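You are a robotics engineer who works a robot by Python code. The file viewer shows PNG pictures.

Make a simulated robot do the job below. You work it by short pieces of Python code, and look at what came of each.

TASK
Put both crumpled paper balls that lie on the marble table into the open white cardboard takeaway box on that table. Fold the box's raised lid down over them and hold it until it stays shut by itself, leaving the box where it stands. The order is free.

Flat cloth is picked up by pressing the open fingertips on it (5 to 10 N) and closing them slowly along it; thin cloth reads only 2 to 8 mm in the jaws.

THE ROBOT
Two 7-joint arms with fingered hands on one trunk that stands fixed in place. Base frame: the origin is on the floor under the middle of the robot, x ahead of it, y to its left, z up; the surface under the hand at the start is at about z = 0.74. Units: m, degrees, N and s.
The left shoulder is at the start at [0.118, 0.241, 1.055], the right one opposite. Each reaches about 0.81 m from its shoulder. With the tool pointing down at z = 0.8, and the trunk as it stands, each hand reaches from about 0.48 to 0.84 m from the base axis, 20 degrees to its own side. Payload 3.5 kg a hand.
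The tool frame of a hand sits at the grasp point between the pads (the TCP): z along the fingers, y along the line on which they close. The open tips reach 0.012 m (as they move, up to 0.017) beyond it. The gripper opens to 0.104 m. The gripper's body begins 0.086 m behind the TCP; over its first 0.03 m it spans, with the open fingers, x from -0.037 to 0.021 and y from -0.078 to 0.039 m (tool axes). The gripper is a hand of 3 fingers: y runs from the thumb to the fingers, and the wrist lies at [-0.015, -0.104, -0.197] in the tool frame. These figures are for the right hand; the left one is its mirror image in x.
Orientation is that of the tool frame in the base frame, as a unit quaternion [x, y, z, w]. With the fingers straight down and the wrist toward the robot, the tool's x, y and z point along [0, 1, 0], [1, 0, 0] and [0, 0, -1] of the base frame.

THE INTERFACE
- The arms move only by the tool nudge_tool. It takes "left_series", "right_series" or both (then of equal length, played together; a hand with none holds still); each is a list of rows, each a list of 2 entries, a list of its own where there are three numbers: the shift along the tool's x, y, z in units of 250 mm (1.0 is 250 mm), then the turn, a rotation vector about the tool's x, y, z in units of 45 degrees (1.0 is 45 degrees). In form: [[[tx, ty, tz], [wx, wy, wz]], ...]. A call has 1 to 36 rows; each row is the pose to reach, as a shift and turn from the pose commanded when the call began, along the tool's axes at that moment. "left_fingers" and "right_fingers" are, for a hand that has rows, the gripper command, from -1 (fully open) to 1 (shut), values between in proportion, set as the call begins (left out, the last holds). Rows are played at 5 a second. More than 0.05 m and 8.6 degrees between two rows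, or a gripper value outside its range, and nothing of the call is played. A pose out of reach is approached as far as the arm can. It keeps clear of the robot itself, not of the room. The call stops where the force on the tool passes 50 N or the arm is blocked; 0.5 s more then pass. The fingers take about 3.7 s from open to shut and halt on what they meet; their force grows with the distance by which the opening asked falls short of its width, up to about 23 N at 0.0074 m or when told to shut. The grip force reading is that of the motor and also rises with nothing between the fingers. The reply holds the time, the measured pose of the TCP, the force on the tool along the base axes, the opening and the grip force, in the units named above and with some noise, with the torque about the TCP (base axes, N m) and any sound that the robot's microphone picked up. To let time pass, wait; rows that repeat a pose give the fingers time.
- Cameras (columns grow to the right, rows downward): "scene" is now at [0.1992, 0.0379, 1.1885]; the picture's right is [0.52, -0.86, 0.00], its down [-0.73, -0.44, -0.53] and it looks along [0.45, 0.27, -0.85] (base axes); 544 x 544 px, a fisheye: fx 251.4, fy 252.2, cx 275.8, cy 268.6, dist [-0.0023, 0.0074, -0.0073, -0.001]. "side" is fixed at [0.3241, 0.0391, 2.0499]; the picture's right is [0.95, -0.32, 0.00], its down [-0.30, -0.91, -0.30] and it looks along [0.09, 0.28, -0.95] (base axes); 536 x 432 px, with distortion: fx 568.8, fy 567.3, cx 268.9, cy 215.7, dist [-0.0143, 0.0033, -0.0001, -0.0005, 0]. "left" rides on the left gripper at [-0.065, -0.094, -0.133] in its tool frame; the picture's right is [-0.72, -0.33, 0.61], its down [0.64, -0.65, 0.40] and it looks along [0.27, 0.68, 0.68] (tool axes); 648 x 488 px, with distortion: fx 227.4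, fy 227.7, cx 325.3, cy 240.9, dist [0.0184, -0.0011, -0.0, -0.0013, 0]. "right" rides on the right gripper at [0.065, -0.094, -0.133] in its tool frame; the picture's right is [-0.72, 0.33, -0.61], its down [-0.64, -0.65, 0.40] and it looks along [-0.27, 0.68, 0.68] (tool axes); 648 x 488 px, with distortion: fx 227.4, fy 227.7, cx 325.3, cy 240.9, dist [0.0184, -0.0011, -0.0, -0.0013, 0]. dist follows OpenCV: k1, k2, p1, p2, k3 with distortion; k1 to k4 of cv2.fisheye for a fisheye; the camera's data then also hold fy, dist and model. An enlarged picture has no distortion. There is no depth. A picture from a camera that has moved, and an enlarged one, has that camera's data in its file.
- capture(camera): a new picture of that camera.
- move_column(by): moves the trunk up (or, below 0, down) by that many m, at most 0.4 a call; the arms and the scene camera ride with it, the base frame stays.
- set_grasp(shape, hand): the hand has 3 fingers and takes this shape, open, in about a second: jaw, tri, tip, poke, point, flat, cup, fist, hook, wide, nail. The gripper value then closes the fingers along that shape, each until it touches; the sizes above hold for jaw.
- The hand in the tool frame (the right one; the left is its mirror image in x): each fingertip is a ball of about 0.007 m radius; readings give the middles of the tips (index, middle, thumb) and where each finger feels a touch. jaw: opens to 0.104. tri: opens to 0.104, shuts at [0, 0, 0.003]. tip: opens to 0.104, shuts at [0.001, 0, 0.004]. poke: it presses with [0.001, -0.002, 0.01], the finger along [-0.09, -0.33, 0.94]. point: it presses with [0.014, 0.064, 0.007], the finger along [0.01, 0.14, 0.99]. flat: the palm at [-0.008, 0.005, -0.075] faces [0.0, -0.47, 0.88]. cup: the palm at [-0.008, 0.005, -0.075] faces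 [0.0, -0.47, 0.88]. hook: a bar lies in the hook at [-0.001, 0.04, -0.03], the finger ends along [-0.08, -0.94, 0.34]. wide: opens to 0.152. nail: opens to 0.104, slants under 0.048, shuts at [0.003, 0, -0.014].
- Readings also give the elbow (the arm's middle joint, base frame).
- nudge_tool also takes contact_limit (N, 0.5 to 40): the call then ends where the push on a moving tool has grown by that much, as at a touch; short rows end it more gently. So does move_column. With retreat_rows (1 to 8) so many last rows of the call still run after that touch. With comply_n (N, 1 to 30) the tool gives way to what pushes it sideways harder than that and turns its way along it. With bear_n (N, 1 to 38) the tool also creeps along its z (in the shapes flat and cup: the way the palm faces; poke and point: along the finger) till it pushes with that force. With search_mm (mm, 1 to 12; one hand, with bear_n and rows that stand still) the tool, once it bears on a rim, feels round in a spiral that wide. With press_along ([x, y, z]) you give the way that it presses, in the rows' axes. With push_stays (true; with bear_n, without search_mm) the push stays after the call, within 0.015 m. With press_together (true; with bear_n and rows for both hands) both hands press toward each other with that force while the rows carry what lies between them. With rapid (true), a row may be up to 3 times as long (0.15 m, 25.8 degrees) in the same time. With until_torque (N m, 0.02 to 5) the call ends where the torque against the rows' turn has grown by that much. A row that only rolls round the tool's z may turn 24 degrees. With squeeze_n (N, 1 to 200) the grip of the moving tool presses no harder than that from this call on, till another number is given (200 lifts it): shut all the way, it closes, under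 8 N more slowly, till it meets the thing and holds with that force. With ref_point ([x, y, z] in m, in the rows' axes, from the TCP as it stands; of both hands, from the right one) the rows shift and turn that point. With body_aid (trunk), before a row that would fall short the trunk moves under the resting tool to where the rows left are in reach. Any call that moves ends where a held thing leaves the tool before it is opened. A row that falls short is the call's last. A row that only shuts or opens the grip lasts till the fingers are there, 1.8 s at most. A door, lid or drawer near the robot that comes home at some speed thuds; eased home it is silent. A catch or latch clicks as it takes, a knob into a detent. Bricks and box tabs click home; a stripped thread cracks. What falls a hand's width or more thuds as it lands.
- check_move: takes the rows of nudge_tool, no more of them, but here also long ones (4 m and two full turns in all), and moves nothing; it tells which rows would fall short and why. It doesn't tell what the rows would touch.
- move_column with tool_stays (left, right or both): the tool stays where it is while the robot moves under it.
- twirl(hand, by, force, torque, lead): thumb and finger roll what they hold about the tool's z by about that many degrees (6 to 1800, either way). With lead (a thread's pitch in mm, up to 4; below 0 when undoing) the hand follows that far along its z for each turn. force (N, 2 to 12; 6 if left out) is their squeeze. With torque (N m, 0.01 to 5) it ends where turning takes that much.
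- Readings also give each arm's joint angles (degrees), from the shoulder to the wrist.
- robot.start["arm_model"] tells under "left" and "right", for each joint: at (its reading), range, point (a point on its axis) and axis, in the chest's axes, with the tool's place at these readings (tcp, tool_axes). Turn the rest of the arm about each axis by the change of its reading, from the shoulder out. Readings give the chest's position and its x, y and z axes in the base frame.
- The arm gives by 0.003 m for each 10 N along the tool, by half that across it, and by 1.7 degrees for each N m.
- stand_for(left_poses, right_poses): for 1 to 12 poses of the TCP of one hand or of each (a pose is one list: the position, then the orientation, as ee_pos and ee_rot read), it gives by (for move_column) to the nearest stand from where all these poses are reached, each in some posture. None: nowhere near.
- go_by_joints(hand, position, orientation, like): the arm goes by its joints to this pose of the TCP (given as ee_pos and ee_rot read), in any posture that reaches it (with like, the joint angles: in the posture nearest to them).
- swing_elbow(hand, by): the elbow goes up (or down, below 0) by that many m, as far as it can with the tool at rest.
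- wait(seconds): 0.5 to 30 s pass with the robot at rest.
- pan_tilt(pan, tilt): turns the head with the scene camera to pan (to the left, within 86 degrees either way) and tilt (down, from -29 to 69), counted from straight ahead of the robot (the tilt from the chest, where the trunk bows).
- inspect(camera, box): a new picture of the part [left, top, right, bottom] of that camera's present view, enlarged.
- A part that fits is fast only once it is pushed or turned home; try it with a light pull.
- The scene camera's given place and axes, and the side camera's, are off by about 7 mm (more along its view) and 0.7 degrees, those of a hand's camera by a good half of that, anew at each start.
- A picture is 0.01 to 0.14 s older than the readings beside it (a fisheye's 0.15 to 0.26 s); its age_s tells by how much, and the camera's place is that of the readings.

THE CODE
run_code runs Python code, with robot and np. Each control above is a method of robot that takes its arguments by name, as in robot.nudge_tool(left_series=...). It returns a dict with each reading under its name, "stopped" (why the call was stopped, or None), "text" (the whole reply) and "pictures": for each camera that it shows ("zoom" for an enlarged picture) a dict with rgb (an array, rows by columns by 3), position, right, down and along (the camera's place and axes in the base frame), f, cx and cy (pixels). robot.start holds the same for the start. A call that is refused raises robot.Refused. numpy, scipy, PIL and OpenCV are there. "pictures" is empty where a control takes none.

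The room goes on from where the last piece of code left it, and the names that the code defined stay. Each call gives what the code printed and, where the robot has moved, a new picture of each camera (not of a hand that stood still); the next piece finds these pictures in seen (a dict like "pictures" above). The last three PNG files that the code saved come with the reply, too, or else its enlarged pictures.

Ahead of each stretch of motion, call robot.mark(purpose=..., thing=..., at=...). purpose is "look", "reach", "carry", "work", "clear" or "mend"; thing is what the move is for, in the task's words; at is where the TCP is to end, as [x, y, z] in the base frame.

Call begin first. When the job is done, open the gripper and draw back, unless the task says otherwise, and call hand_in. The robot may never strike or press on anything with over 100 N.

Request:
begin()

```text
The code runs in /workdir/runs/start0.
time: 0.0
left_ee_pos: [0.337, 0.4847, 1.102]
left_ee_rot: [0.707, 0.707, 0.001, 0.0]
left_force: [-0.5, -1.6, -0.2]
left_moment: [0.01, -0.02, 0.03]
left_finger_gap: 0.104
left_grip_force: 0.1
left_shape: jaw
left_fingertips: [[-0.0059, 0.0582, 0.0028], [0.0106, 0.0597, 0.0032], [-0.0002, -0.0591, 0.0025]]
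left_joint angles: [-21.7, 83.3, 101.1, 111.6, 98.6, -115.2, 16.6]
left_elbow: [0.1106, 0.5413, 1.0537]
right_ee_pos: [0.4357, 0.0853, 1.0449]
right_ee_rot: [0.707, 0.707, -0.001, 0.0]
right_force: [0.2, 0.5, -0.3]
right_moment: [0.02, 0.02, -0.02]
right_finger_gap: 0.1037
right_grip_force: 0.1
right_shape: jaw
right_fingertips: [[0.0065, 0.058, 0.0031], [-0.0104, 0.0591, 0.0044], [0.0002, -0.0586, 0.0019]]
right_joint angles: [133.9, -1.9, -78.0, 98.8, -97.1, 103.4, -81.1]
right_elbow: [0.3803, -0.2017, 1.2011]
trunk travel left (down, up): [-0.154, 0.6]
chest position: [0.0981, -0.0002, 1.0601]
chest axes: [[0.962, 0.0004, -0.273], [-0.0004, 1.0, 0.0], [0.273, 0.0001, 0.962]]
head pan, tilt: [31.1, 58.0]
at 0 s; pictures: scene, right, left, side
```

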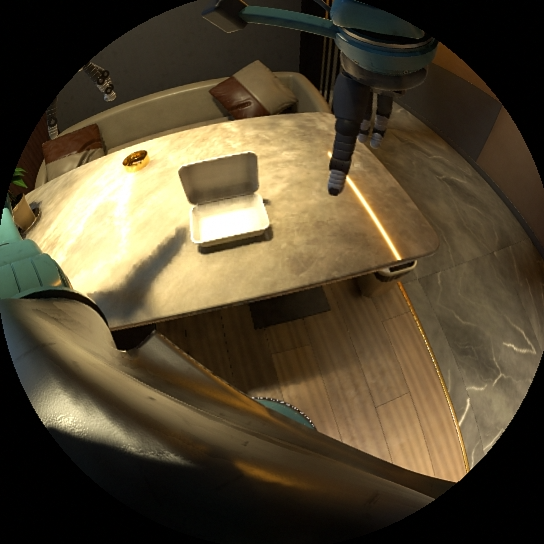

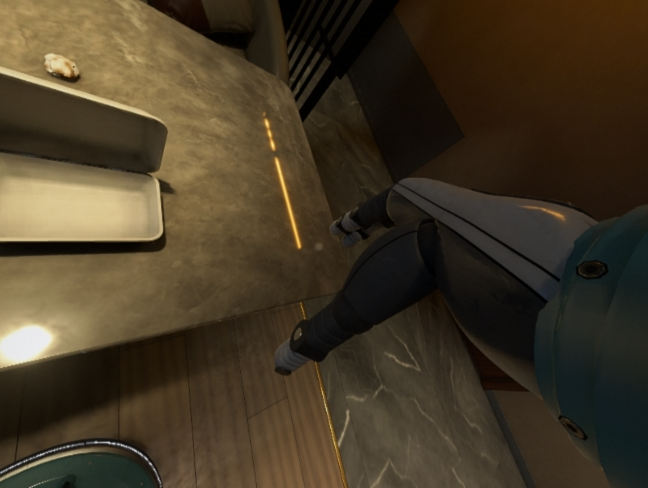

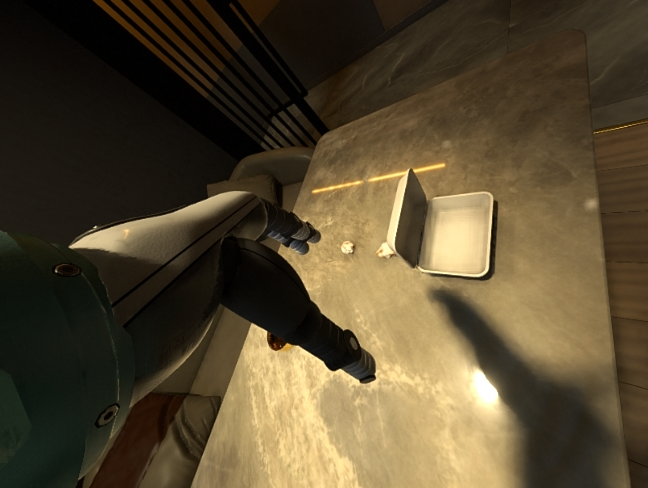

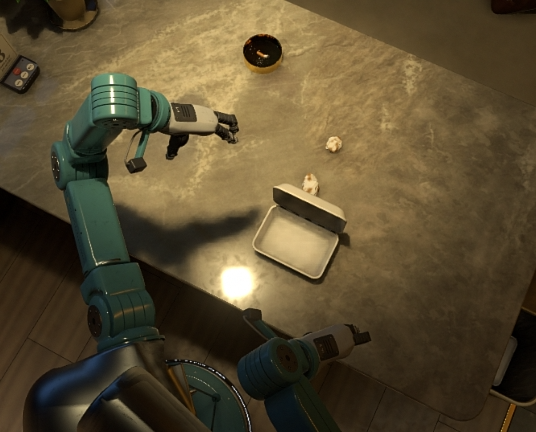

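```python
import numpy as np, cv2, json
from PIL import Image
S=robot.start
print(S.keys())
for k,v in S['pictures'].items():
    print(k,{a:(b if a!='rgb' else b.shape) for a,b in v.items()})
print(S['arm_model'])
z1=robot.inspect(camera='side',box=[235,120,375,290])
print(z1['text'])
Image.fromarray(z1['pictures']['zoom']['rgb']).save('z1.png')
z2=robot.inspect(camera='left',box=[325,150,515,300])
Image.fromarray(z2['pictures']['zoom']['rgb']).save('z2.png')
z3=robot.inspect(camera='scene',box=[160,135,290,265])
Image.fromarray(z3['pictures']['zoom']['rgb']).save('z3.png')
for z in (z1,z2,z3): print({a:(b if a!='rgb' else b.shape) for a,b in z['pictures']['zoom'].items()})
```

```text
dict_keys(['stopped', 'text', 'time', 'left_ee_pos', 'left_ee_rot', 'left_force', 'left_moment', 'left_finger_gap', 'left_grip_force', 'left_shape', 'left_fingertips', 'left_joint angles', 'left_elbow', 'right_ee_pos', 'right_ee_rot', 'right_force', 'right_moment', 'right_finger_gap', 'right_grip_force', 'right_shape', 'right_fingertips', 'right_joint angles', 'right_elbow', 'trunk travel left (down, up)', 'chest position', 'chest axes', 'head pan, tilt', 'pictures', 'arm_model'])
scene {'position': array([0.1992, 0.0379, 1.1885]), 'right': array([ 0.5165, -0.8563,  0.    ]), 'down': array([-0.7261, -0.438 , -0.5301]), 'along': array([ 0.4539,  0.2738, -0.8479]), 'f': 251.4, 'cx': 275.8, 'cy': 268.6, 'fy': 252.2, 'dist': array([-0.0023,  0.0074, -0.0073, -0.001 ]), 'model': 'fisheye', 'age_s': 0.211, 'rgb': (544, 544, 3)}
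right {'position': array([0.3411, 0.1477, 1.1773]), 'right': array([ 0.3266, -0.7195,  0.6128]), 'down': array([-0.654 , -0.6402, -0.403 ]), 'along': array([ 0.6823, -0.2692, -0.6798]), 'f': 227.4, 'cx': 325.3, 'cy': 240.9, 'fy': 227.7, 'dist': array([ 0.0184, -0.0011, -0.    , -0.0013,  0.    ]), 'model': 'radial', 'age_s': 0.086, 'rgb': (488, 648, 3)}
left {'position': array([0.243 , 0.4191, 1.2353]), 'right': array([-0.327 , -0.719 , -0.6133]), 'down': array([-0.653 ,  0.641 , -0.4033]), 'along': array([ 0.6831,  0.2686, -0.6791]), 'f': 227.4, 'cx': 325.3, 'cy': 240.9, 'fy': 227.7, 'dist': array([ 0.0184, -0.0011, -0.    , -0.0013,  0.    ]), 'model': 'radial', 'age_s': 0.093, 'rgb': (488, 648, 3)}
side {'position': array([0.3241, 0.0391, 2.0499]), 'right': array([ 0.949 , -0.3151,  0.    ]), 'down': array([-0.3007, -0.9055, -0.2993]), 'along': array([ 0.0943,  0.2841, -0.9542]), 'f': 568.8, 'cx': 268.9, 'cy': 215.7, 'fy': 567.3, 'dist': array([-0.0143,  0.0033, -0.0001, -0.0005,  0.    ]), 'model': 'radial', 'age_s': 0.066, 'rgb': (432, 536, 3)}
{'left': {'at': [-21.72, 83.32, 101.1, 111.61, 98.56, -115.17, 16.64], 'range': [[-66.0, 170.0], [-23.0, 147.0], [-147.0, 147.0], [2.0, 144.0], [-164.0, 164.0], [-115.0, 115.0], [-172.0, 172.0]], 'point': [[0.02, 0.1735, 0.0], [0.02, 0.2405, 0.0], [0.0161, 0.3304, -0.0098], [0.0122, 0.5434, -0.0045], [0.0295, 0.548, 0.0873], [0.0645, 0.4988, 0.2668], [0.1083, 0.4988, 0.2336]], 'axis': [[0.0, -1.0, 0.0], [0.929, 0.0, -0.3701], [0.0431, -0.9932, 0.1081], [0.9824, 0.0224, -0.1855], [-0.1849, 0.2596, -0.9479], [-0.1728, -0.958, -0.2287], [-0.797, -0.0004, 0.604]], 'slides': [False, False, False, False, False, False, False], 'tcp': [0.2188, 0.4838, 0.1055], 'tool_axes': [[-0.0001, 1.0, 0.0004], [0.962, 0.0, 0.273], [0.273, 0.0005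, -0.962]]}, 'right': {'at': [133.92, -1.9, -77.98, 98.84, -97.13, 103.41, -81.06], 'range': [[-66.0, 170.0], [-23.0, 147.0], [-147.0, 147.0], [2.0, 144.0], [-164.0, 164.0], [-115.0, 115.0], [-172.0, 172.0]], 'point': [[0.02, -0.1735, 0.0], [0.02, -0.2405, 0.0], [0.0851, -0.2375, 0.0627], [0.2323, -0.2024, 0.2128], [0.2274, -0.1116, 0.2347], [0.175, 0.0703, 0.2384], [0.2189, 0.0703, 0.2052]], 'axis': [[0.0, -1.0, 0.0], [0.6937, 0.0, -0.7203], [0.7199, 0.0331, 0.6933], [-0.6735, -0.2081, 0.7093], [-0.2764, 0.9608, 0.0195], [-0.5966, -0.1557, -0.7873], [0.797, 0.0002, -0.604]], 'slides': [False, False, False, False, False, False, False], 'tcp': [0.3294, 0.0855, 0.0772], 'tool_axes': [[-0.0004, 1.0, -0.0001], [0.962, 0.0004, 0.273], [0.273, 0.0, -0.962]]}}
2.54 times; it has an f, cx and cy of its own
{'position': array([0.3241, 0.0391, 2.0499]), 'right': array([ 0.949 , -0.3151,  0.    ]), 'down': array([-0.3007, -0.9055, -0.2993]), 'along': array([ 0.0943,  0.2841, -0.9542]), 'f': 1447.0, 'cx': 175.9, 'cy': 244.1, 'age_s': 0.066, 'rgb': (434, 536, 3)}
{'position': array([0.243 , 0.4191, 1.2353]), 'right': array([-0.327 , -0.719 , -0.6133]), 'down': array([-0.653 ,  0.641 , -0.4033]), 'along': array([ 0.6831,  0.2686, -0.6791]), 'f': 741.8, 'cx': 17.7, 'cy': 295.2, 'age_s': 0.093, 'rgb': (488, 648, 3)}
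{'position': array([0.1992, 0.0379, 1.1885]), 'right': array([ 0.5165, -0.8563,  0.    ]), 'down': array([-0.7261, -0.438 , -0.5301]), 'along': array([ 0.4539,  0.2738, -0.8479]), 'f': 871.7, 'cx': 486.5, 'cy': 556.1, 'age_s': 0.211, 'rgb': (544, 544, 3)}
at 0 s; pictures: z1.png, z2.png, z3.png
```

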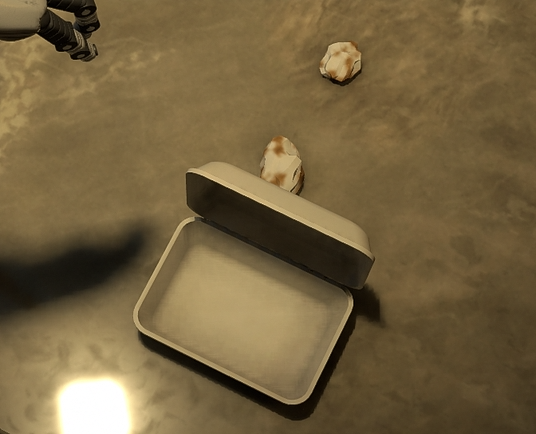

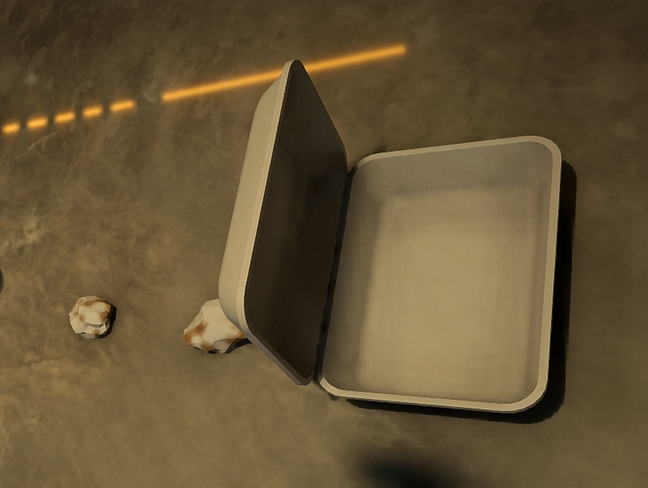

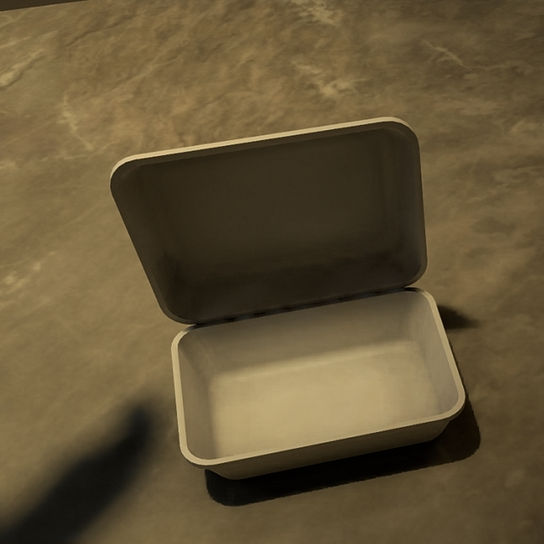

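```python
from scipy.spatial.transform import Rotation as R, Slerp
def ray(p,u,v):
    f=p['f']; fy=p.get('fy',f)
    K=np.array([[f,0,p['cx']],[0,fy,p['cy']],[0,0,1.]])
    pt=np.array([[[u,v]]],float)
    if p.get('model')=='fisheye':
        x,y=cv2.fisheye.undistortPoints(pt,K,np.array(p['dist']))[0,0]
    elif 'dist' in p:
        x,y=cv2.undistortPoints(pt,K,np.array(p['dist']))[0,0]
    else:
        x,y=(u-p['cx'])/f,(v-p['cy'])/fy
    d=x*np.array(p['right'])+y*np.array(p['down'])+np.array(p['along'])
    return np.array(p['position']),d/np.linalg.norm(d)
def onz(p,u,v,z):
    o,d=ray(p,u,v); return o+d*(z-o[2])/d[2]
def tri(*obs):
    A=np.zeros((3,3));b=np.zeros(3);rs=[]
    for p,u,v in obs:
        o,d=ray(p,u,v);M=np.eye(3)-np.outer(d,d);A+=M;b+=M@o;rs.append((o,M))
    X=np.linalg.solve(A,b)
    return X.round(4),[round(float(np.linalg.norm(M@(X-o))),4) for o,M in rs]
def proj(p,X):
    X=np.atleast_2d(X)-np.array(p['position'])
    c=np.stack([X@np.array(p['right']),X@np.array(p['down']),X@np.array(p['along'])],1)
    f=p['f']; fy=p.get('fy',f)
    K=np.array([[f,0,p['cx']],[0,fy,p['cy']],[0,0,1.]])
    if p.get('model')=='fisheye':
        return cv2.fisheye.projectPoints(c[None],np.zeros(3),np.zeros(3),K,np.array(p['dist']))[0][0]
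    return cv2.projectPoints(c,np.zeros(3),np.zeros(3),K,np.array(p.get('dist',np.zeros(5))))[0][:,0]
P1,P2,P3=[z['pictures']['zoom'] for z in (z1,z2,z3)]
print('far ball',tri((P1,341,62),(P2,91,316),(S['pictures']['right'],61,67)))
print('far ball',tri((P1,341,62),(P2,91,316)))
print('near ball',tri((P1,282,166),(P2,213,327)))
print('FL',tri((P1,135,323),(P2,540,404),(P3,187,460)))
print('FR',tri((P1,302,403),(P2,555,143),(P3,463,410)))
print('BL',tri((P1,186,219),(P2,323,390),(P3,176,336)))
print('BR',tri((P1,353,294),(P2,359,160),(P3,429,291)))
print('lid L',tri((P1,189,169),(P2,244,328),(P3,116,165)))
print('lid R',tri((P1,374,258),(P2,296,60),(P3,411,124)))
z4=robot.inspect(camera='right',box=[0,30,240,270]);P4=z4['pictures']['zoom']
Image.fromarray(P4['rgb']).save('z4.png')
z5=robot.inspect(camera='side',box=[285,128,360,205]);P5=z5['pictures']['zoom']
Image.fromarray(P5['rgb']).save('z5.png')
z6=robot.inspect(camera='left',box=[335,215,425,285]);P6=z6['pictures']['zoom']
Image.fromarray(P6['rgb']).save('z6.png')
```

```text
far ball (array([0.668 , 0.5618, 0.7353]), [0.0033, 0.0032, 0.0033])
far ball (array([0.672 , 0.5641, 0.725 ]), [0.0014, 0.0014])
near ball (array([0.58  , 0.4799, 0.7245]), [0.0031, 0.0031])
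FL (array([0.3881, 0.362 , 0.7701]), [0.0037, 0.003, 0.002])
FR (array([0.5106, 0.2443, 0.7631]), [0.0012, 0.0038, 0.0027])
BL (array([0.4667, 0.4441, 0.7657]), [0.0024, 0.0018, 0.0015])
BR (array([0.5909, 0.3238, 0.7652]), [0.0008, 0.0023, 0.0026])
lid L (array([0.4702, 0.4483, 0.8849]), [0.002, 0.0066, 0.0057])
lid R (array([0.5921, 0.3253, 0.8854]), [0.0038, 0.0041, 0.0041])
at 0 s; pictures: z4.png, z5.png, z6.png
```

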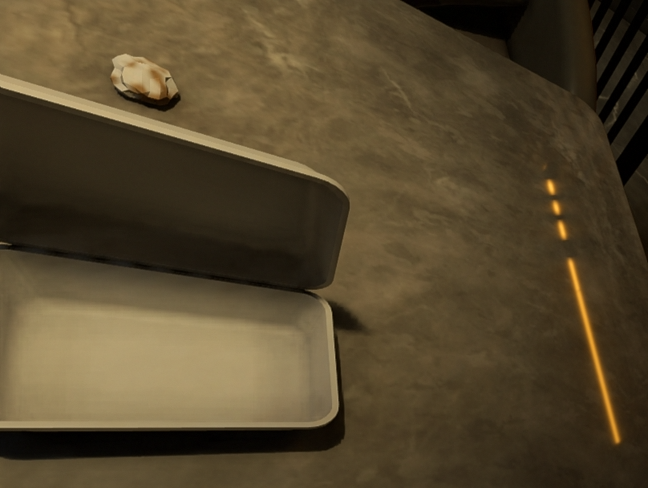

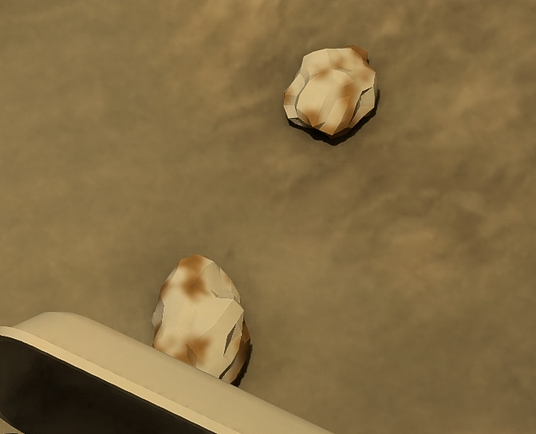

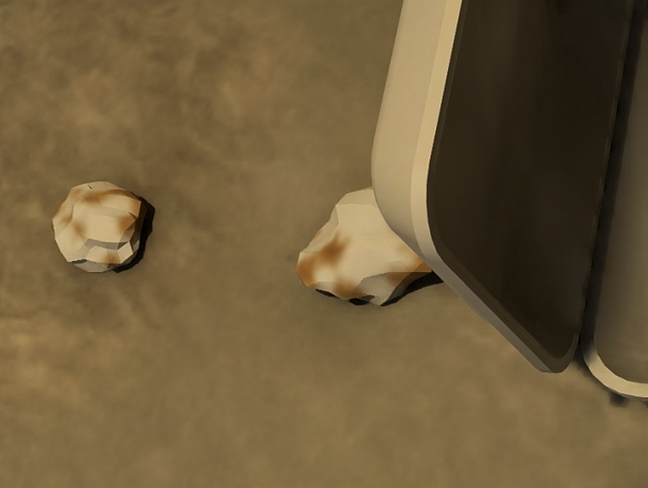

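```python
def ortho(p,z,x0,x1,y0,y1,res=0.001):
    xs=np.arange(x1,x0,-res);ys=np.arange(y1,y0,-res)
    X,Y=np.meshgrid(xs,ys,indexing='ij')
    uv=proj(p,np.stack([X.ravel(),Y.ravel(),np.full(X.size,z)],1)).reshape(*X.shape,2).astype(np.float32)
    return cv2.remap(p['rgb'],uv[...,0],uv[...,1],cv2.INTER_CUBIC)
SP=S['pictures']
ims=[ortho(SP[k],0.72,0.1,1.1,-0.2,0.8,0.002) for k in ('left','right','side','scene')]
Image.fromarray(np.vstack([np.hstack(ims[:2]),np.hstack(ims[2:])])).save('o.png')
ims=[ortho(p,0.766,0.35,0.75,0.2,0.62,0.0008) for p in (P2,P4,P1,P3)]
Image.fromarray(np.vstack([np.hstack(ims[:2]),np.hstack(ims[2:])])).save('o2.png')
def hp(im):
    g=np.log(im.astype(np.float32).mean(2)+5); return cv2.GaussianBlur(g,(0,0),1.5)-cv2.GaussianBlur(g,(0,0),8)
for a,b in (('left','right'),('left','side'),('right','side'),('left','scene')):
    out=[]
    for z in np.arange(0.70,0.751,0.01):
        A=hp(ortho(SP[a],z,0.68,0.92,0.38,0.62,0.002));B=hp(ortho(SP[b],z,0.68,0.92,0.38,0.62,0.002))
        m=cv2.matchTemplate(A,B[15:-15,15:-15],cv2.TM_CCOEFF_NORMED);i=np.unravel_index(m.argmax(),m.shape)
        out.append((round(z,3),int(i[0]-15)*2,int(i[1]-15)*2,round(float(m.max()),2)))
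    print(a,b,out)
```

```text
left right [(np.float64(0.7), 8, 20, 0.25), (np.float64(0.71), 8, 14, 0.24), (np.float64(0.72), 6, 6, 0.28), (np.float64(0.73), 8, -2, 0.33), (np.float64(0.74), 8, -8, 0.46), (np.float64(0.75), 8, -14, 0.58)]
left side [(np.float64(0.7), -16, 0, 0.7), (np.float64(0.71), -10, -2, 0.71), (np.float64(0.72), -2, -4, 0.7), (np.float64(0.73), 4, -4, 0.69), (np.float64(0.74), 12, -6, 0.7), (np.float64(0.75), 20, -8, 0.69)]
right side [(np.float64(0.7), -24, -18, 0.41), (np.float64(0.71), -18, -12, 0.45), (np.float64(0.72), -12, -8, 0.49), (np.float64(0.73), -4, -4, 0.54), (np.float64(0.74), 2, 2, 0.58), (np.float64(0.75), 8, 6, 0.61)]
left scene [(np.float64(0.7), 0, -30, 0.1), (np.float64(0.71), 30, -30, 0.06), (np.float64(0.72), 4, 14, 0.08), (np.float64(0.73), 4, 6, 0.07), (np.float64(0.74), 0, -2, 0.1), (np.float64(0.75), 0, -12, 0.13)]
at 0 s; pictures: o.png, o2.png
```

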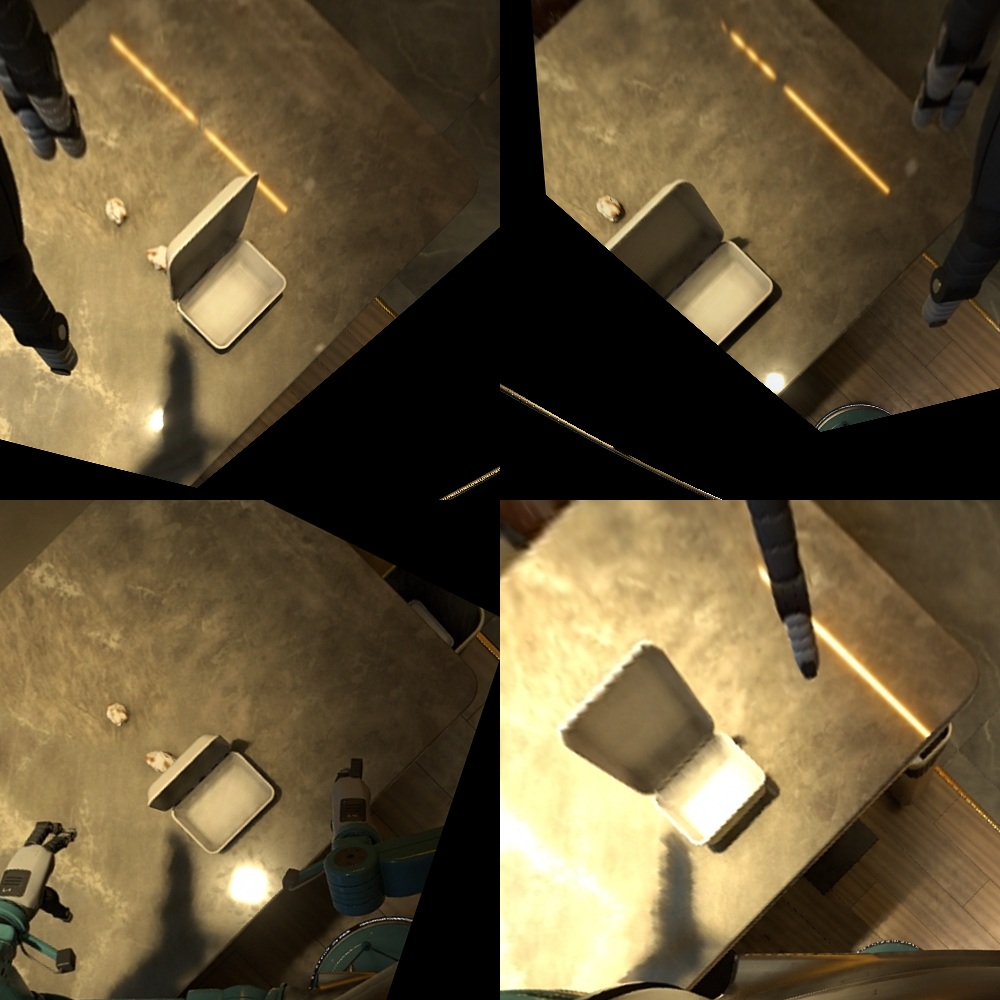

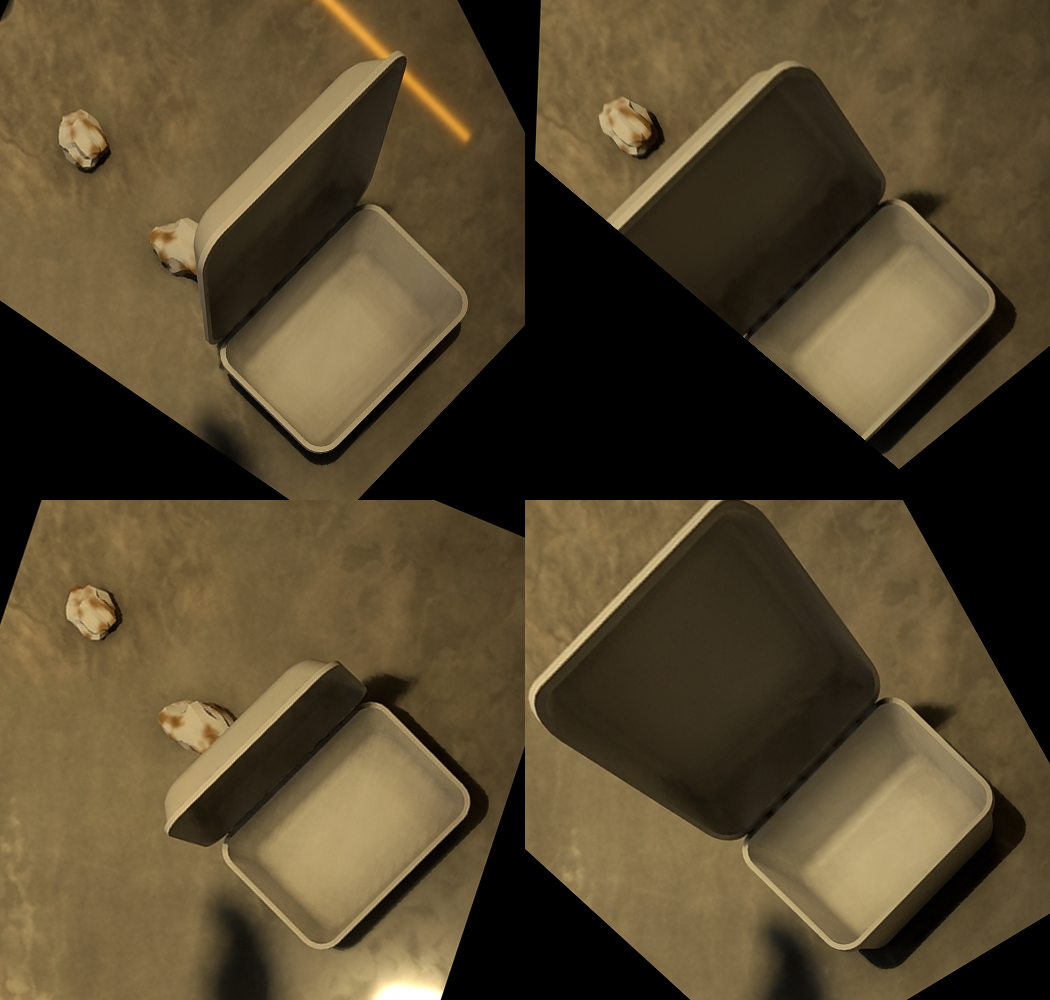

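```python
from scipy.optimize import least_squares
np.set_printoptions(precision=4,suppress=True,linewidth=150)
AM=S['arm_model']
last=S
def chest(r=None):
    r=r or last
    return np.array(r['chest position']),np.array(r['chest axes']).T
def fk(h,q,ch=None):
    m=AM[h];cp,cR=ch or chest()
    Rm=np.eye(3);t=np.zeros(3);pts=[]
    for i in range(7):
        a=np.array(m['axis'][i]);a/=np.linalg.norm(a);p=np.array(m['point'][i])
        pts.append(cp+cR@(Rm@p+t))
        Ri=R.from_rotvec(a*np.radians(q[i]-m['at'][i])).as_matrix()
        t=t+Rm@(p-Ri@p);Rm=Rm@Ri
    return cp+cR@(Rm@np.array(m['tcp'])+t),R.from_matrix(cR@Rm@np.array(m['tool_axes']).T),np.array(pts)
def ik(h,pos,rot,q0,ch=None):
    rg=np.array(AM[h]['range']);q0=np.clip(np.array(q0,float),rg[:,0]+.5,rg[:,1]-.5)
    def f(q):
        p,r,_=fk(h,q,ch)
        return np.r_[(p-pos)*1000,np.degrees((r*rot.inv()).as_rotvec())*3,(q-q0)*0.02]
    s=least_squares(f,q0,bounds=(rg[:,0],rg[:,1]))
    return s.x,np.linalg.norm(s.fun[:6])
def ori(az,pitch=0,roll=0):
    # az: azimuth of tool y; pitch>0 raises the wrist (turn about tool x); roll about tool y
    a=np.radians(az);y=np.array([np.cos(a),np.sin(a),0]);z=np.array([0,0,-1.]);x=np.cross(y,z)
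    return R.from_matrix(np.stack([x,y,z],1))*R.from_euler('x',pitch,degrees=True)*R.from_euler('y',roll,degrees=True)
print(fk('left',S['left_joint angles'])[0],fk('right',S['right_joint angles'])[0])
n=np.array([0.697,0.717,0]);t=np.array([0.717,-0.697,0])
def nt(p): return np.array([p@n,p@t,p[2]])
far=np.array([0.668,0.562,0.735]);near=np.array([0.578,0.476,0.735]);boxc=np.array([0.489,0.344,0.77])
for name,p,cands in (('far',far,[(40,0,0),(20,0,0),(0,0,0),(-20,0,0),(-45,0,0)]),('near',near,[(-10,0,0),(-10,0,-20),(-25,0,-20),(-25,10,-20),(-45,0,0),(-45,0,-20)]),('box',boxc,[(20,0,0),(0,0,0),(-10,0,0),(-25,0,0),(-45,0,0)])):
    for c in cands:
        r=ori(*c);q,e=ik('left',p,r,S['left_joint angles'])
        print(name,c,q.round(0),round(e,1),'elbow',fk('left',q)[2][3],'cam',nt(p+r.apply([-0.065,-0.094,-0.133])),'wr',nt(p+r.apply([0.015,-0.104,-0.197])))
print(nt(np.array([0.4702,0.4483,0.885])),nt(np.array([0.5921,0.3253,0.885])),nt(near),nt(far))
```

```text
[0.337  0.4837 1.1018] [0.4361 0.0854 1.0443]
far (40, 0, 0) [-66. 133.  36.  52.  91. -31.  59.] 0.0 elbow [0.3377 0.4481 1.0628] cam [0.7685 0.1424 0.868 ] wr [0.7666 0.0618 0.932 ]
far (20, 0, 0) [-66. 132.  32.  49. 126. -22.  11.] 0.1 elbow [0.3311 0.4549 1.0608] cam [0.7556 0.1048 0.868 ] wr [0.7815 0.0285 0.932 ]
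far (0, 0, 0) [-66. 142.   0.  39.  35.  31. 115.] 4.7 elbow [0.3556 0.4273 1.0597] cam [0.7564 0.0651 0.868 ] wr [0.8068 0.0022 0.932 ]
far (-20, 0, 0) [-66. 128.  35.  46. 164. -32. -61.] 31.8 elbow [0.3185 0.4668 1.0596] cam [0.7707 0.0281 0.868 ] wr [ 0.8396 -0.0138  0.932 ]
far (-45, 0, 0) [-66. 128.  38.  44. 164. -42. -84.] 57.4 elbow [0.3178 0.4674 1.0604] cam [ 0.8049 -0.0077  0.868 ] wr [ 0.885  -0.0165  0.932 ]
near (-10, 0, 0) [-66. 106.  55.  85.  95. -27.  -1.] 0.0 elbow [0.2261 0.5231 1.0538] cam [0.6376 0.0414 0.868 ] wr [ 0.6981 -0.0118  0.932 ]
near (-10, 0, -20) [-66. 113.  45.  65. 161. -36. -48.] 0.1 elbow [0.2548 0.5103 1.0539] cam [0.6784 0.0137 0.8822] wr [ 0.7531 -0.0491  0.915 ]
near (-25, 0, -20) [-66. 118.  43.  58. 164. -47. -60.] 12.7 elbow [0.276  0.4984 1.0562] cam [ 0.6985 -0.001   0.8822] wr [ 0.7869 -0.0423  0.915 ]
near (-25, 10, -20) [-66. 125.  37.  50. 164. -54. -54.] 7.9 elbow [0.3078 0.4759 1.0589] cam [0.7074 0.0245 0.8963] wr [ 0.7977 -0.0113  0.9303]
near (-45, 0, 0) [-66. 116.  48.  63. 153. -45. -79.] 0.1 elbow [0.2714 0.5012 1.0572] cam [ 0.6805 -0.0123  0.868 ] wr [ 0.7606 -0.0211  0.932 ]
near (-45, 0, -20) [ 82.  37.  19.  12.  35. -95. -79.] 6.4 elbow [0.3441 0.4279 0.9825] cam [ 0.7299 -0.0116  0.8822] wr [ 0.8271 -0.0202  0.915 ]
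box (20, 0, 0) [-66. 104.  61. 131.  38. -68.  90.] 0.0 elbow [0.2158 0.5269 1.0548] cam [0.4746 0.1284 0.903 ] wr [0.5004 0.0521 0.967 ]
box (0, 0, 0) [-66.  98.  62. 128.  44. -52.  64.] 0.0 elbow [0.1843 0.5358 1.0507] cam [0.4754 0.0888 0.903 ] wr [0.5257 0.0258 0.967 ]
box (-10, 0, 0) [-66.  96.  63. 126.  52. -45.  48.] 0.0 elbow [0.175  0.5377 1.0496] cam [0.4809 0.0696 0.903 ] wr [0.5414 0.0164 0.967 ]
box (-25, 0, 0) [-66.  95.  63. 121.  69. -38.  19.] 0.0 elbow [0.1708 0.5385 1.0493] cam [0.4952 0.0434 0.903 ] wr [0.5675 0.0077 0.967 ]
box (-45, 0, 0) [-66.  97.  64. 112.  99. -38. -24.] 0.0 elbow [0.1816 0.5364 1.0512] cam [0.5238 0.0159 0.903 ] wr [0.6039 0.0071 0.967 ]
[0.6492 0.0247 0.885 ] [0.6459 0.1978 0.885 ] [0.7442 0.0827 0.735 ] [0.8686 0.0872 0.735 ]
at 0 s; pictures: none, as the robot has not moved
```

```python
cmd={h:(np.array(S[h+'_ee_pos']),R.from_quat(S[h+'_ee_rot'])) for h in ('left','right')}
def torows(h,poses):
    p0,r0=cmd[h]
    return [[(r0.inv().apply(p-p0)/0.25).tolist(),(np.degrees((r0.inv()*r).as_rotvec())/45).tolist()] for p,r in poses]
def path(h,wps,step=0.035,ang=7.0,blend=0.04,start=None,N=None,ease=(True,True)):
    # blended polyline through waypoints, sampled with eased speed
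    W=[start or cmd[h]]+[(np.array(p,float),r) for p,r in wps]
    L=[max(np.linalg.norm(b[0]-a[0]),np.degrees((a[1].inv()*b[1]).magnitude())/ang*step,1e-4) for a,b in zip(W[:-1],W[1:])]
    s=np.r_[0,np.cumsum(L)];M=600;u=np.linspace(0,s[-1],M)
    r0=W[0][1]
    V=np.array([np.r_[p,(r0.inv()*r).as_rotvec()] for p,r in W])
    D=np.stack([np.interp(u,s,V[:,i]) for i in range(6)],1)
    k=min(int(blend/s[-1]*M),M-2)
    if k>0:
        Pd=np.vstack([2*D[0]-D[k:0:-1],D,2*D[-1]-D[-2:-k-2:-1]]);w=np.hanning(2*k+3)[1:-1];w/=w.sum()
        D=np.stack([np.convolve(Pd[:,i],w,'valid') for i in range(6)],1)
    def prof(N):
        i=np.arange(N)+0.5;v=np.ones(N)
        if ease[0]: v=np.minimum(v,i/2.5)
        if ease[1]: v=np.minimum(v,(N-i)/3.0)
        return v
    if N is None:
        N=2
        while s[-1]*prof(N).max()/prof(N).sum()>step: N+=1
    c=np.cumsum(prof(N));c=c/c[-1]*s[-1]
    O=np.stack([np.interp(c,u,D[:,i]) for i in range(6)],1)
    return [(o[:3],r0*R.from_rotvec(o[3:])) for o in O]
def show(r,hs=('left',)):
    print('t',r['time'],'stopped',r['stopped'],[l for l in r['text'].split('\n') if 'sound' in l.lower() or 'touch' in l.lower()])
    for h in hs:
        print(h,{k[len(h)+1:]:v for k,v in r.items() if k.startswith(h+'_')})
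def go(left=None,right=None,lf=None,rf=None,**kw):
    global last
    a=dict(kw)
    if left: a['left_series']=torows('left',left)
    if right: a['right_series']=torows('right',right)
    if lf is not None: a['left_fingers']=lf
    if rf is not None: a['right_fingers']=rf
    r=robot.nudge_tool(**a);last=r;hs=[]
    for h,ps in (('left',left),('right',right)):
        if ps:
            hs.append(h);m=(np.array(r[h+'_ee_pos']),R.from_quat(r[h+'_ee_rot']))
            if r['stopped'] or 'bear_n' in kw or 'comply_n' in kw or np.linalg.norm(m[0]-ps[-1][0])>0.004: cmd[h]=m
            else: cmd[h]=ps[-1]
    show(r,hs);return r
def gap(g): return 1-2*g/0.104
ps=path('left',[([0.63,0.55,0.93],ori(25)),(far+[0,0,0.1],ori(25)),(far,ori(25))])
print(len(ps),robot.check_move(left_series=torows('left',ps))['text'])
for c in [(-25,0,-10),(-35,0,-10),(-45,0,0),(-15,0,-25),(-25,10,-15)]:
    ps=[(far+[0,0,0.1],ori(25)),(far,ori(25)),(far+[0,0,0.2],ori(25)),(boxc+[0,0,0.17],ori(0)),(boxc,ori(0)),(boxc+[0,0,0.17],ori(0)),(near+[0,0,0.2],ori(*c)),(near,ori(*c))]
    print(c,robot.check_move(left_series=torows('left',ps))['text'])
z=robot.inspect(camera='side',box=[40,50,260,230])
z=robot.inspect(camera='side',box=[225,285,385,415])
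```

```text
19 every row is in reach
left fingertips at the last pose, as now bent (base frame): [[0.723, 0.58, 0.731], [0.717, 0.596, 0.73], [0.615, 0.536, 0.732]]
(-25, 0, -10) every row is in reach
left fingertips at the last pose, as now bent (base frame): [[0.628, 0.444, 0.733], [0.636, 0.459, 0.729], [0.524, 0.499, 0.733]]
(-35, 0, -10) every row is in reach
left fingertips at the last pose, as now bent (base frame): [[0.622, 0.436, 0.733], [0.632, 0.449, 0.729], [0.53, 0.508, 0.733]]
(-45, 0, 0) every row is in reach
left fingertips at the last pose, as now bent (base frame): [[0.615, 0.43, 0.732], [0.628, 0.441, 0.731], [0.536, 0.516, 0.733]]
(-15, 0, -25) left hand would fall short: row 8 (row 8: joint 1, 5 at its end (1 is at the shoulder); short by 0.027 m and 0.0 degrees; another posture of the arm reaches the last pose; with body_aid the robot looks for a place from which the rows are in reach)
left fingertips at the last pose, as now bent (base frame): [[0.632, 0.453, 0.734], [0.637, 0.467, 0.726], [0.521, 0.489, 0.733]]
(-25, 10, -15) every row is in reach
left fingertips at the last pose, as now bent (base frame): [[0.627, 0.445, 0.723], [0.634, 0.459, 0.718], [0.525, 0.499, 0.743]]
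at 0 s; pictures: scene, side, 014_zoom.png, 015_zoom.png
```

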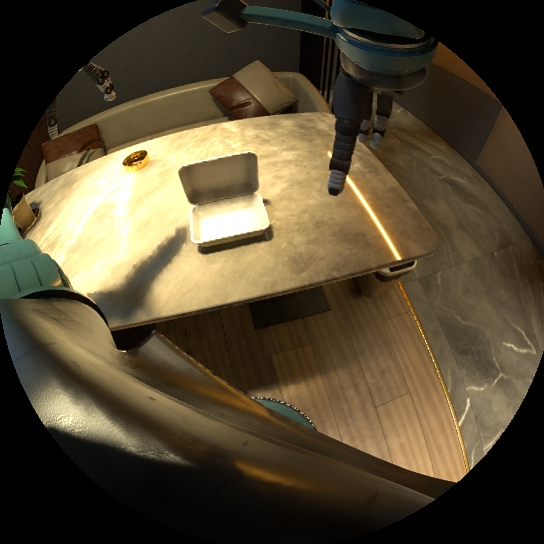

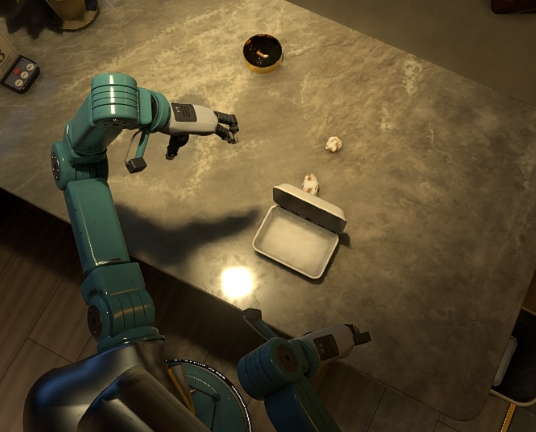

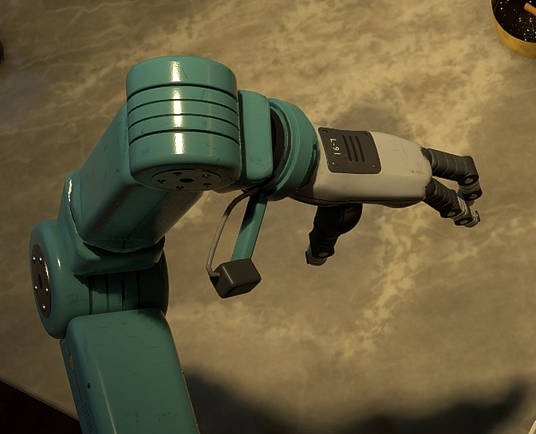

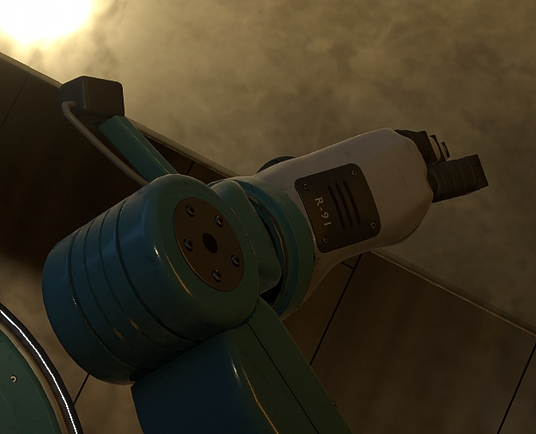

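```python
tgt=np.array([0.660,0.558,0.82])
robot.mark(purpose='reach',thing='far crumpled paper ball',at=far.tolist())
ps=path('left',[([0.62,0.55,0.93],ori(25)),(tgt,ori(25))],step=0.04,blend=0.1)
print(len(ps))
r=go(left=ps,lf=gap(0.08))
```

```text
15
t 3.4 stopped None []
left {'ee_pos': [0.6597, 0.5566, 0.8179], 'ee_rot': [0.538, 0.843, -0.001, -0.002], 'force': [-0.3, 0.3, 0.7], 'moment': [0.01, 0.0, -0.04], 'finger_gap': 0.0811, 'grip_force': 0.0, 'shape': 'jaw', 'fingertips': [[-0.0059, 0.0473, 0.0032], [0.0113, 0.0472, 0.0048], [-0.0006, -0.0479, 0.0029]], 'joint angles': [-55.3, 122.8, 45.9, 61.3, 92.9, -38.2, 33.5], 'elbow': [0.2948, 0.4807, 1.095]}
at 3 s; pictures: scene, left, side
```

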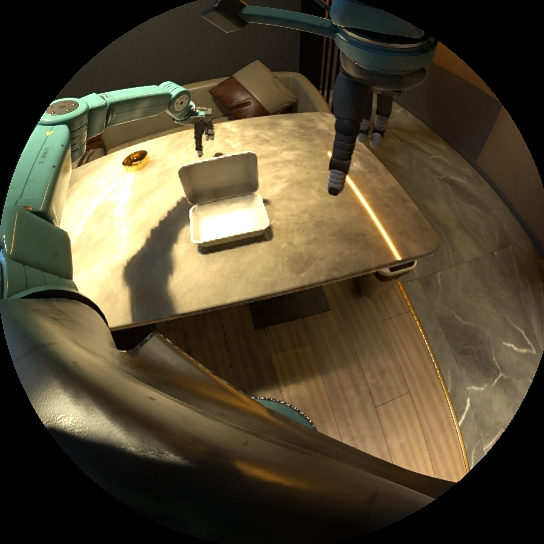

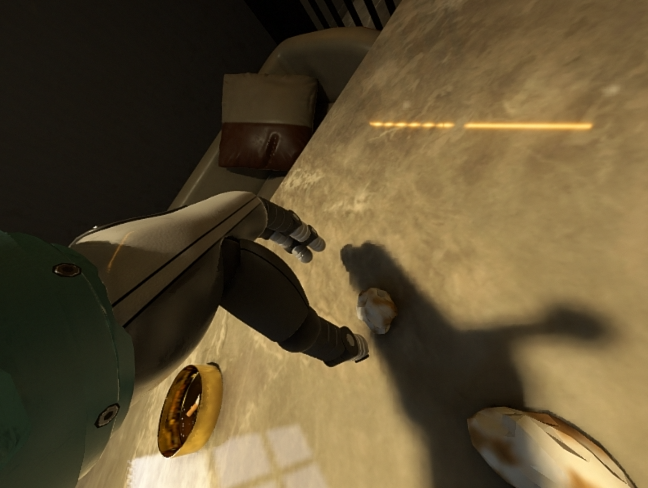

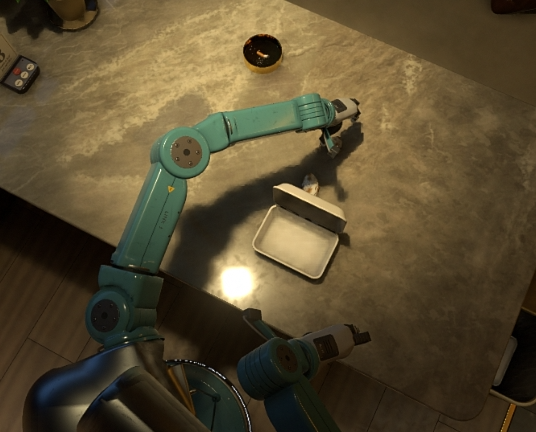

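```python
L1=seen['left']
print('far',tri((L1,376,310),(P6,99,226)),tri((L1,376,310),(P6,99,226),(P4,143,78),(P5,330,91)))
for z in (0.725,0.735,0.745): print(z,onz(L1,376,310,z))
for reg in ((0.68,0.92,0.25,0.48),(0.78,1.0,0.45,0.7),(0.66,0.82,0.33,0.47)):
    out=[]
    for z in np.arange(0.70,0.741,0.005):
        A=hp(ortho(SP['left'],z,*reg,0.001));B=hp(ortho(L1,z,*reg,0.001))
        m=cv2.matchTemplate(A,B[25:-25,25:-25],cv2.TM_CCOEFF_NORMED);i=np.unravel_index(m.argmax(),m.shape)
        out.append((round(float(z),3),int(i[0]-25),int(i[1]-25),round(float(m.max()),2)))
    print(out)
ims=[ortho(p,0.735,0.5,0.75,0.38,0.63,0.0005) for p in (L1,P6,P5,P4)]
Image.fromarray(np.vstack([np.hstack(ims[:2]),np.hstack(ims[2:])])).save('o.png')
z=robot.inspect(camera='left',box=[330,265,425,355]);P7=z['pictures']['zoom'];Image.fromarray(P7['rgb']).save('z.png')
```

```text
far (array([0.6571, 0.5603, 0.7427]), [0.0006, 0.0006]) (array([0.6627, 0.5596, 0.7416]), [0.0055, 0.0039, 0.0046, 0.0052])
0.725 [0.6614 0.5682 0.725 ]
0.735 [0.6589 0.5634 0.735 ]
0.745 [0.6563 0.5586 0.745 ]
[(0.7, -3, 19, 0.11), (0.705, -1, 22, 0.11), (0.71, 2, 25, 0.11), (0.715, 4, 25, 0.11), (0.72, 7, 25, 0.08), (0.725, -17, 5, 0.07), (0.73, -25, -6, 0.07), (0.735, -25, -4, 0.09), (0.74, -25, -3, 0.1)]
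[(0.7, -11, 11, 0.22), (0.705, -21, 1, 0.21), (0.71, -14, 7, 0.19), (0.715, 0, 23, 0.16), (0.72, -25, -4, 0.19), (0.725, -22, -1, 0.16), (0.73, -19, 3, 0.16), (0.735, -25, -2, 0.19), (0.74, -19, 4, 0.18)]
[(0.7, -20, 24, 0.6), (0.705, -15, 24, 0.57), (0.71, -10, 24, 0.55), (0.715, -3, 22, 0.53), (0.72, 1, 23, 0.52), (0.725, 3, 25, 0.5), (0.73, 8, 25, 0.47), (0.735, 13, 25, 0.42), (0.74, 19, 25, 0.38)]
at 3 s; pictures: o.png, z.png
```

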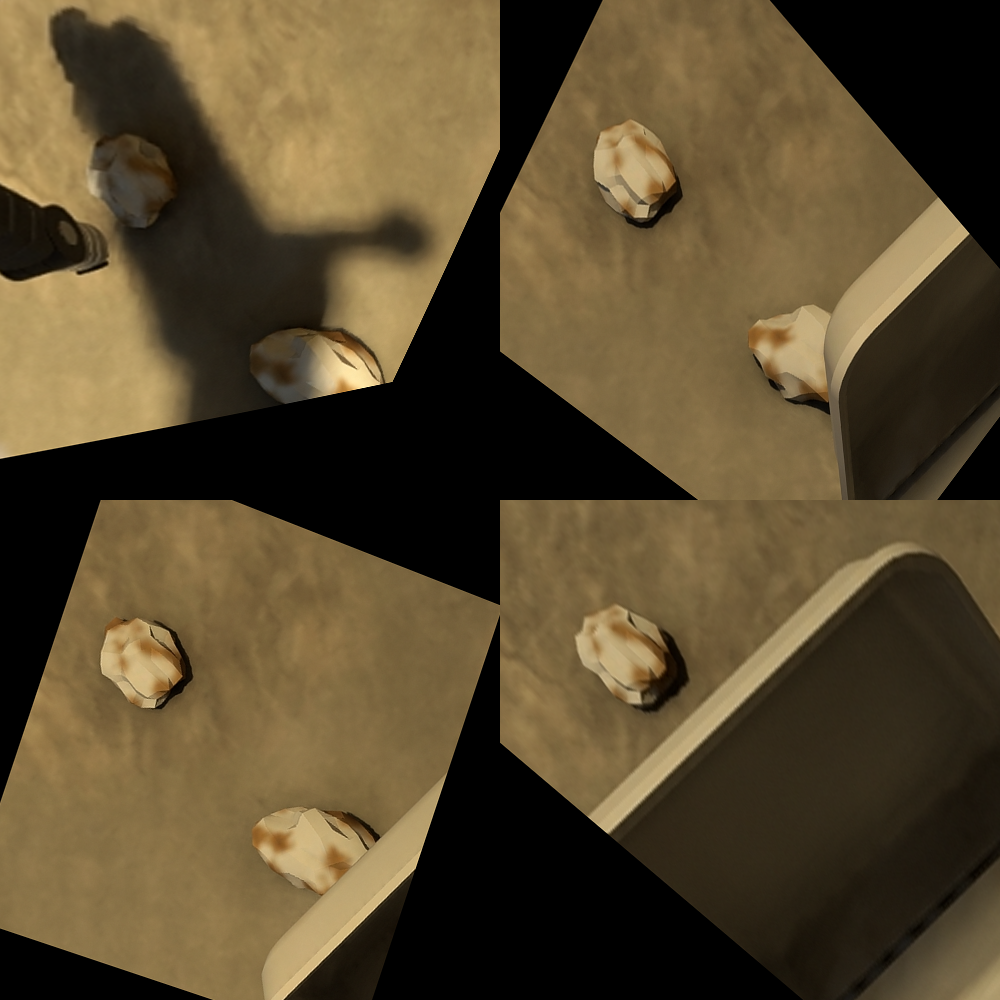

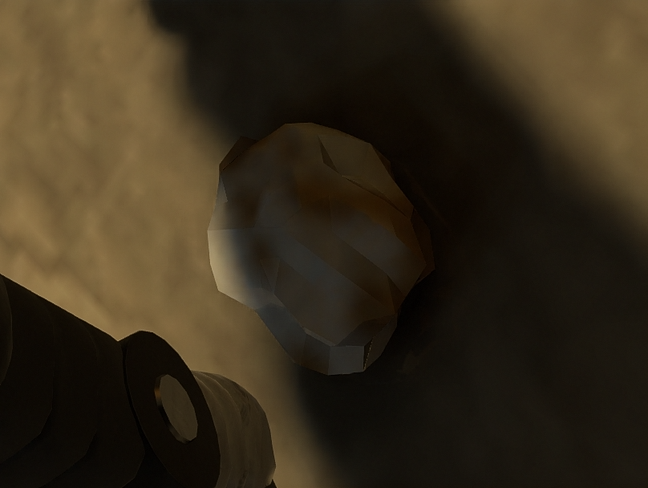

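```python
def hp2(im):
    g=np.log(im.astype(np.float32).mean(2)+5); return np.clip(cv2.GaussianBlur(g,(0,0),2)-cv2.GaussianBlur(g,(0,0),7),-0.025,0.025)
for pa,reg in ((P2,(0.67,0.77,0.37,0.48)),(P2,(0.57,0.68,0.565,0.63)),(P1,(0.67,0.80,0.37,0.48)),(P1,(0.74,0.85,0.45,0.56)),(P4,(0.70,0.85,0.37,0.50))):
    out=[]
    for z in np.arange(0.705,0.741,0.005):
        A=hp2(ortho(pa,z,*reg,0.001));B=hp2(ortho(L1,z,*reg,0.001))
        m=cv2.matchTemplate(A,B[18:-18,18:-18],cv2.TM_CCOEFF_NORMED);i=np.unravel_index(m.argmax(),m.shape)
        out.append((round(float(z),3),int(i[0]-18),int(i[1]-18),round(float(m.max()),2)))
    print(out)
```

```text
[(0.705, -13, -6, 0.8), (0.71, -10, -5, 0.85), (0.715, -8, -5, 0.89), (0.72, -6, -4, 0.93), (0.725, -3, -3, 0.95), (0.73, -1, -2, 0.96), (0.735, 1, -1, 0.95), (0.74, 3, 0, 0.94)]
[(0.705, -8, -7, 0.41), (0.71, -6, -8, 0.36), (0.715, -2, -9, 0.28), (0.72, 1, -10, 0.2), (0.725, -16, 18, 0.25), (0.73, -11, 18, 0.29), (0.735, -8, 18, 0.3), (0.74, -9, 18, 0.35)]
[(0.705, -1, -8, 0.67), (0.71, -2, -6, 0.74), (0.715, -3, -3, 0.82), (0.72, -4, -1, 0.89), (0.725, -5, 1, 0.94), (0.73, -6, 3, 0.96), (0.735, -8, 6, 0.96), (0.74, -9, 8, 0.91)]
[(0.705, 3, 1, 0.77), (0.71, 2, 2, 0.82), (0.715, 0, 3, 0.87), (0.72, -2, 4, 0.87), (0.725, -4, 4, 0.88), (0.73, -7, 5, 0.89), (0.735, -9, 6, 0.85), (0.74, -11, 6, 0.82)]
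[(0.705, -15, -17, 0.62), (0.71, -13, -13, 0.65), (0.715, -12, -10, 0.68), (0.72, -11, -6, 0.71), (0.725, -10, -2, 0.73), (0.73, -9, 2, 0.74), (0.735, -7, 5, 0.74), (0.74, -7, 9, 0.71)]
at 3 s; pictures: none, as the robot has not moved
```

```python
far=np.array([0.659,0.561,0.744])
robot.mark(purpose='reach',thing='far crumpled paper ball',at=far.tolist())
r=go(left=path('left',[(far+[0,0,0.016],ori(25))],step=0.025))
r=go(left=path('left',[(far,ori(25))],N=3,ease=(False,False)),contact_limit=3)
```

```text
t 4.7 stopped None []
left {'ee_pos': [0.6583, 0.5585, 0.7579], 'ee_rot': [0.538, 0.843, 0.0, -0.001], 'force': [0.7, -0.1, 0.1], 'moment': [0.0, 0.02, -0.01], 'finger_gap': 0.0811, 'grip_force': 0.0, 'shape': 'jaw', 'fingertips': [[-0.0059, 0.0473, 0.0032], [0.0113, 0.0472, 0.0048], [-0.0006, -0.0479, 0.0029]], 'joint angles': [-61.0, 127.0, 37.5, 57.7, 99.4, -27.3, 34.6], 'elbow': [0.313, 0.4685, 1.0764]}
t 5.8 stopped stopped in row 3 (left hand): the force on the tool changed by as much as was asked; the commanded pose now lies on the row's line, as far along as the tool got ['left_touch: [-, [0.0075, 0.0482, 0.0119], -]']
left {'ee_pos': [0.6607, 0.5592, 0.7506], 'ee_rot': [0.538, 0.843, 0.0, -0.002], 'force': [0.1, 0.0, 0.9], 'moment': [0.05, -0.04, -0.01], 'finger_gap': 0.0811, 'grip_force': 0.1, 'shape': 'jaw', 'fingertips': [[-0.0059, 0.0473, 0.0032], [0.0113, 0.0472, 0.0048], [-0.0006, -0.0479, 0.0029]], 'touch': [None, [0.0075, 0.0482, 0.0119], None], 'joint angles': [-62.6, 127.5, 38.2, 56.4, 100.2, -26.7, 33.9], 'elbow': [0.317, 0.4678, 1.0733]}
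at 6 s; pictures: scene, left, side
```

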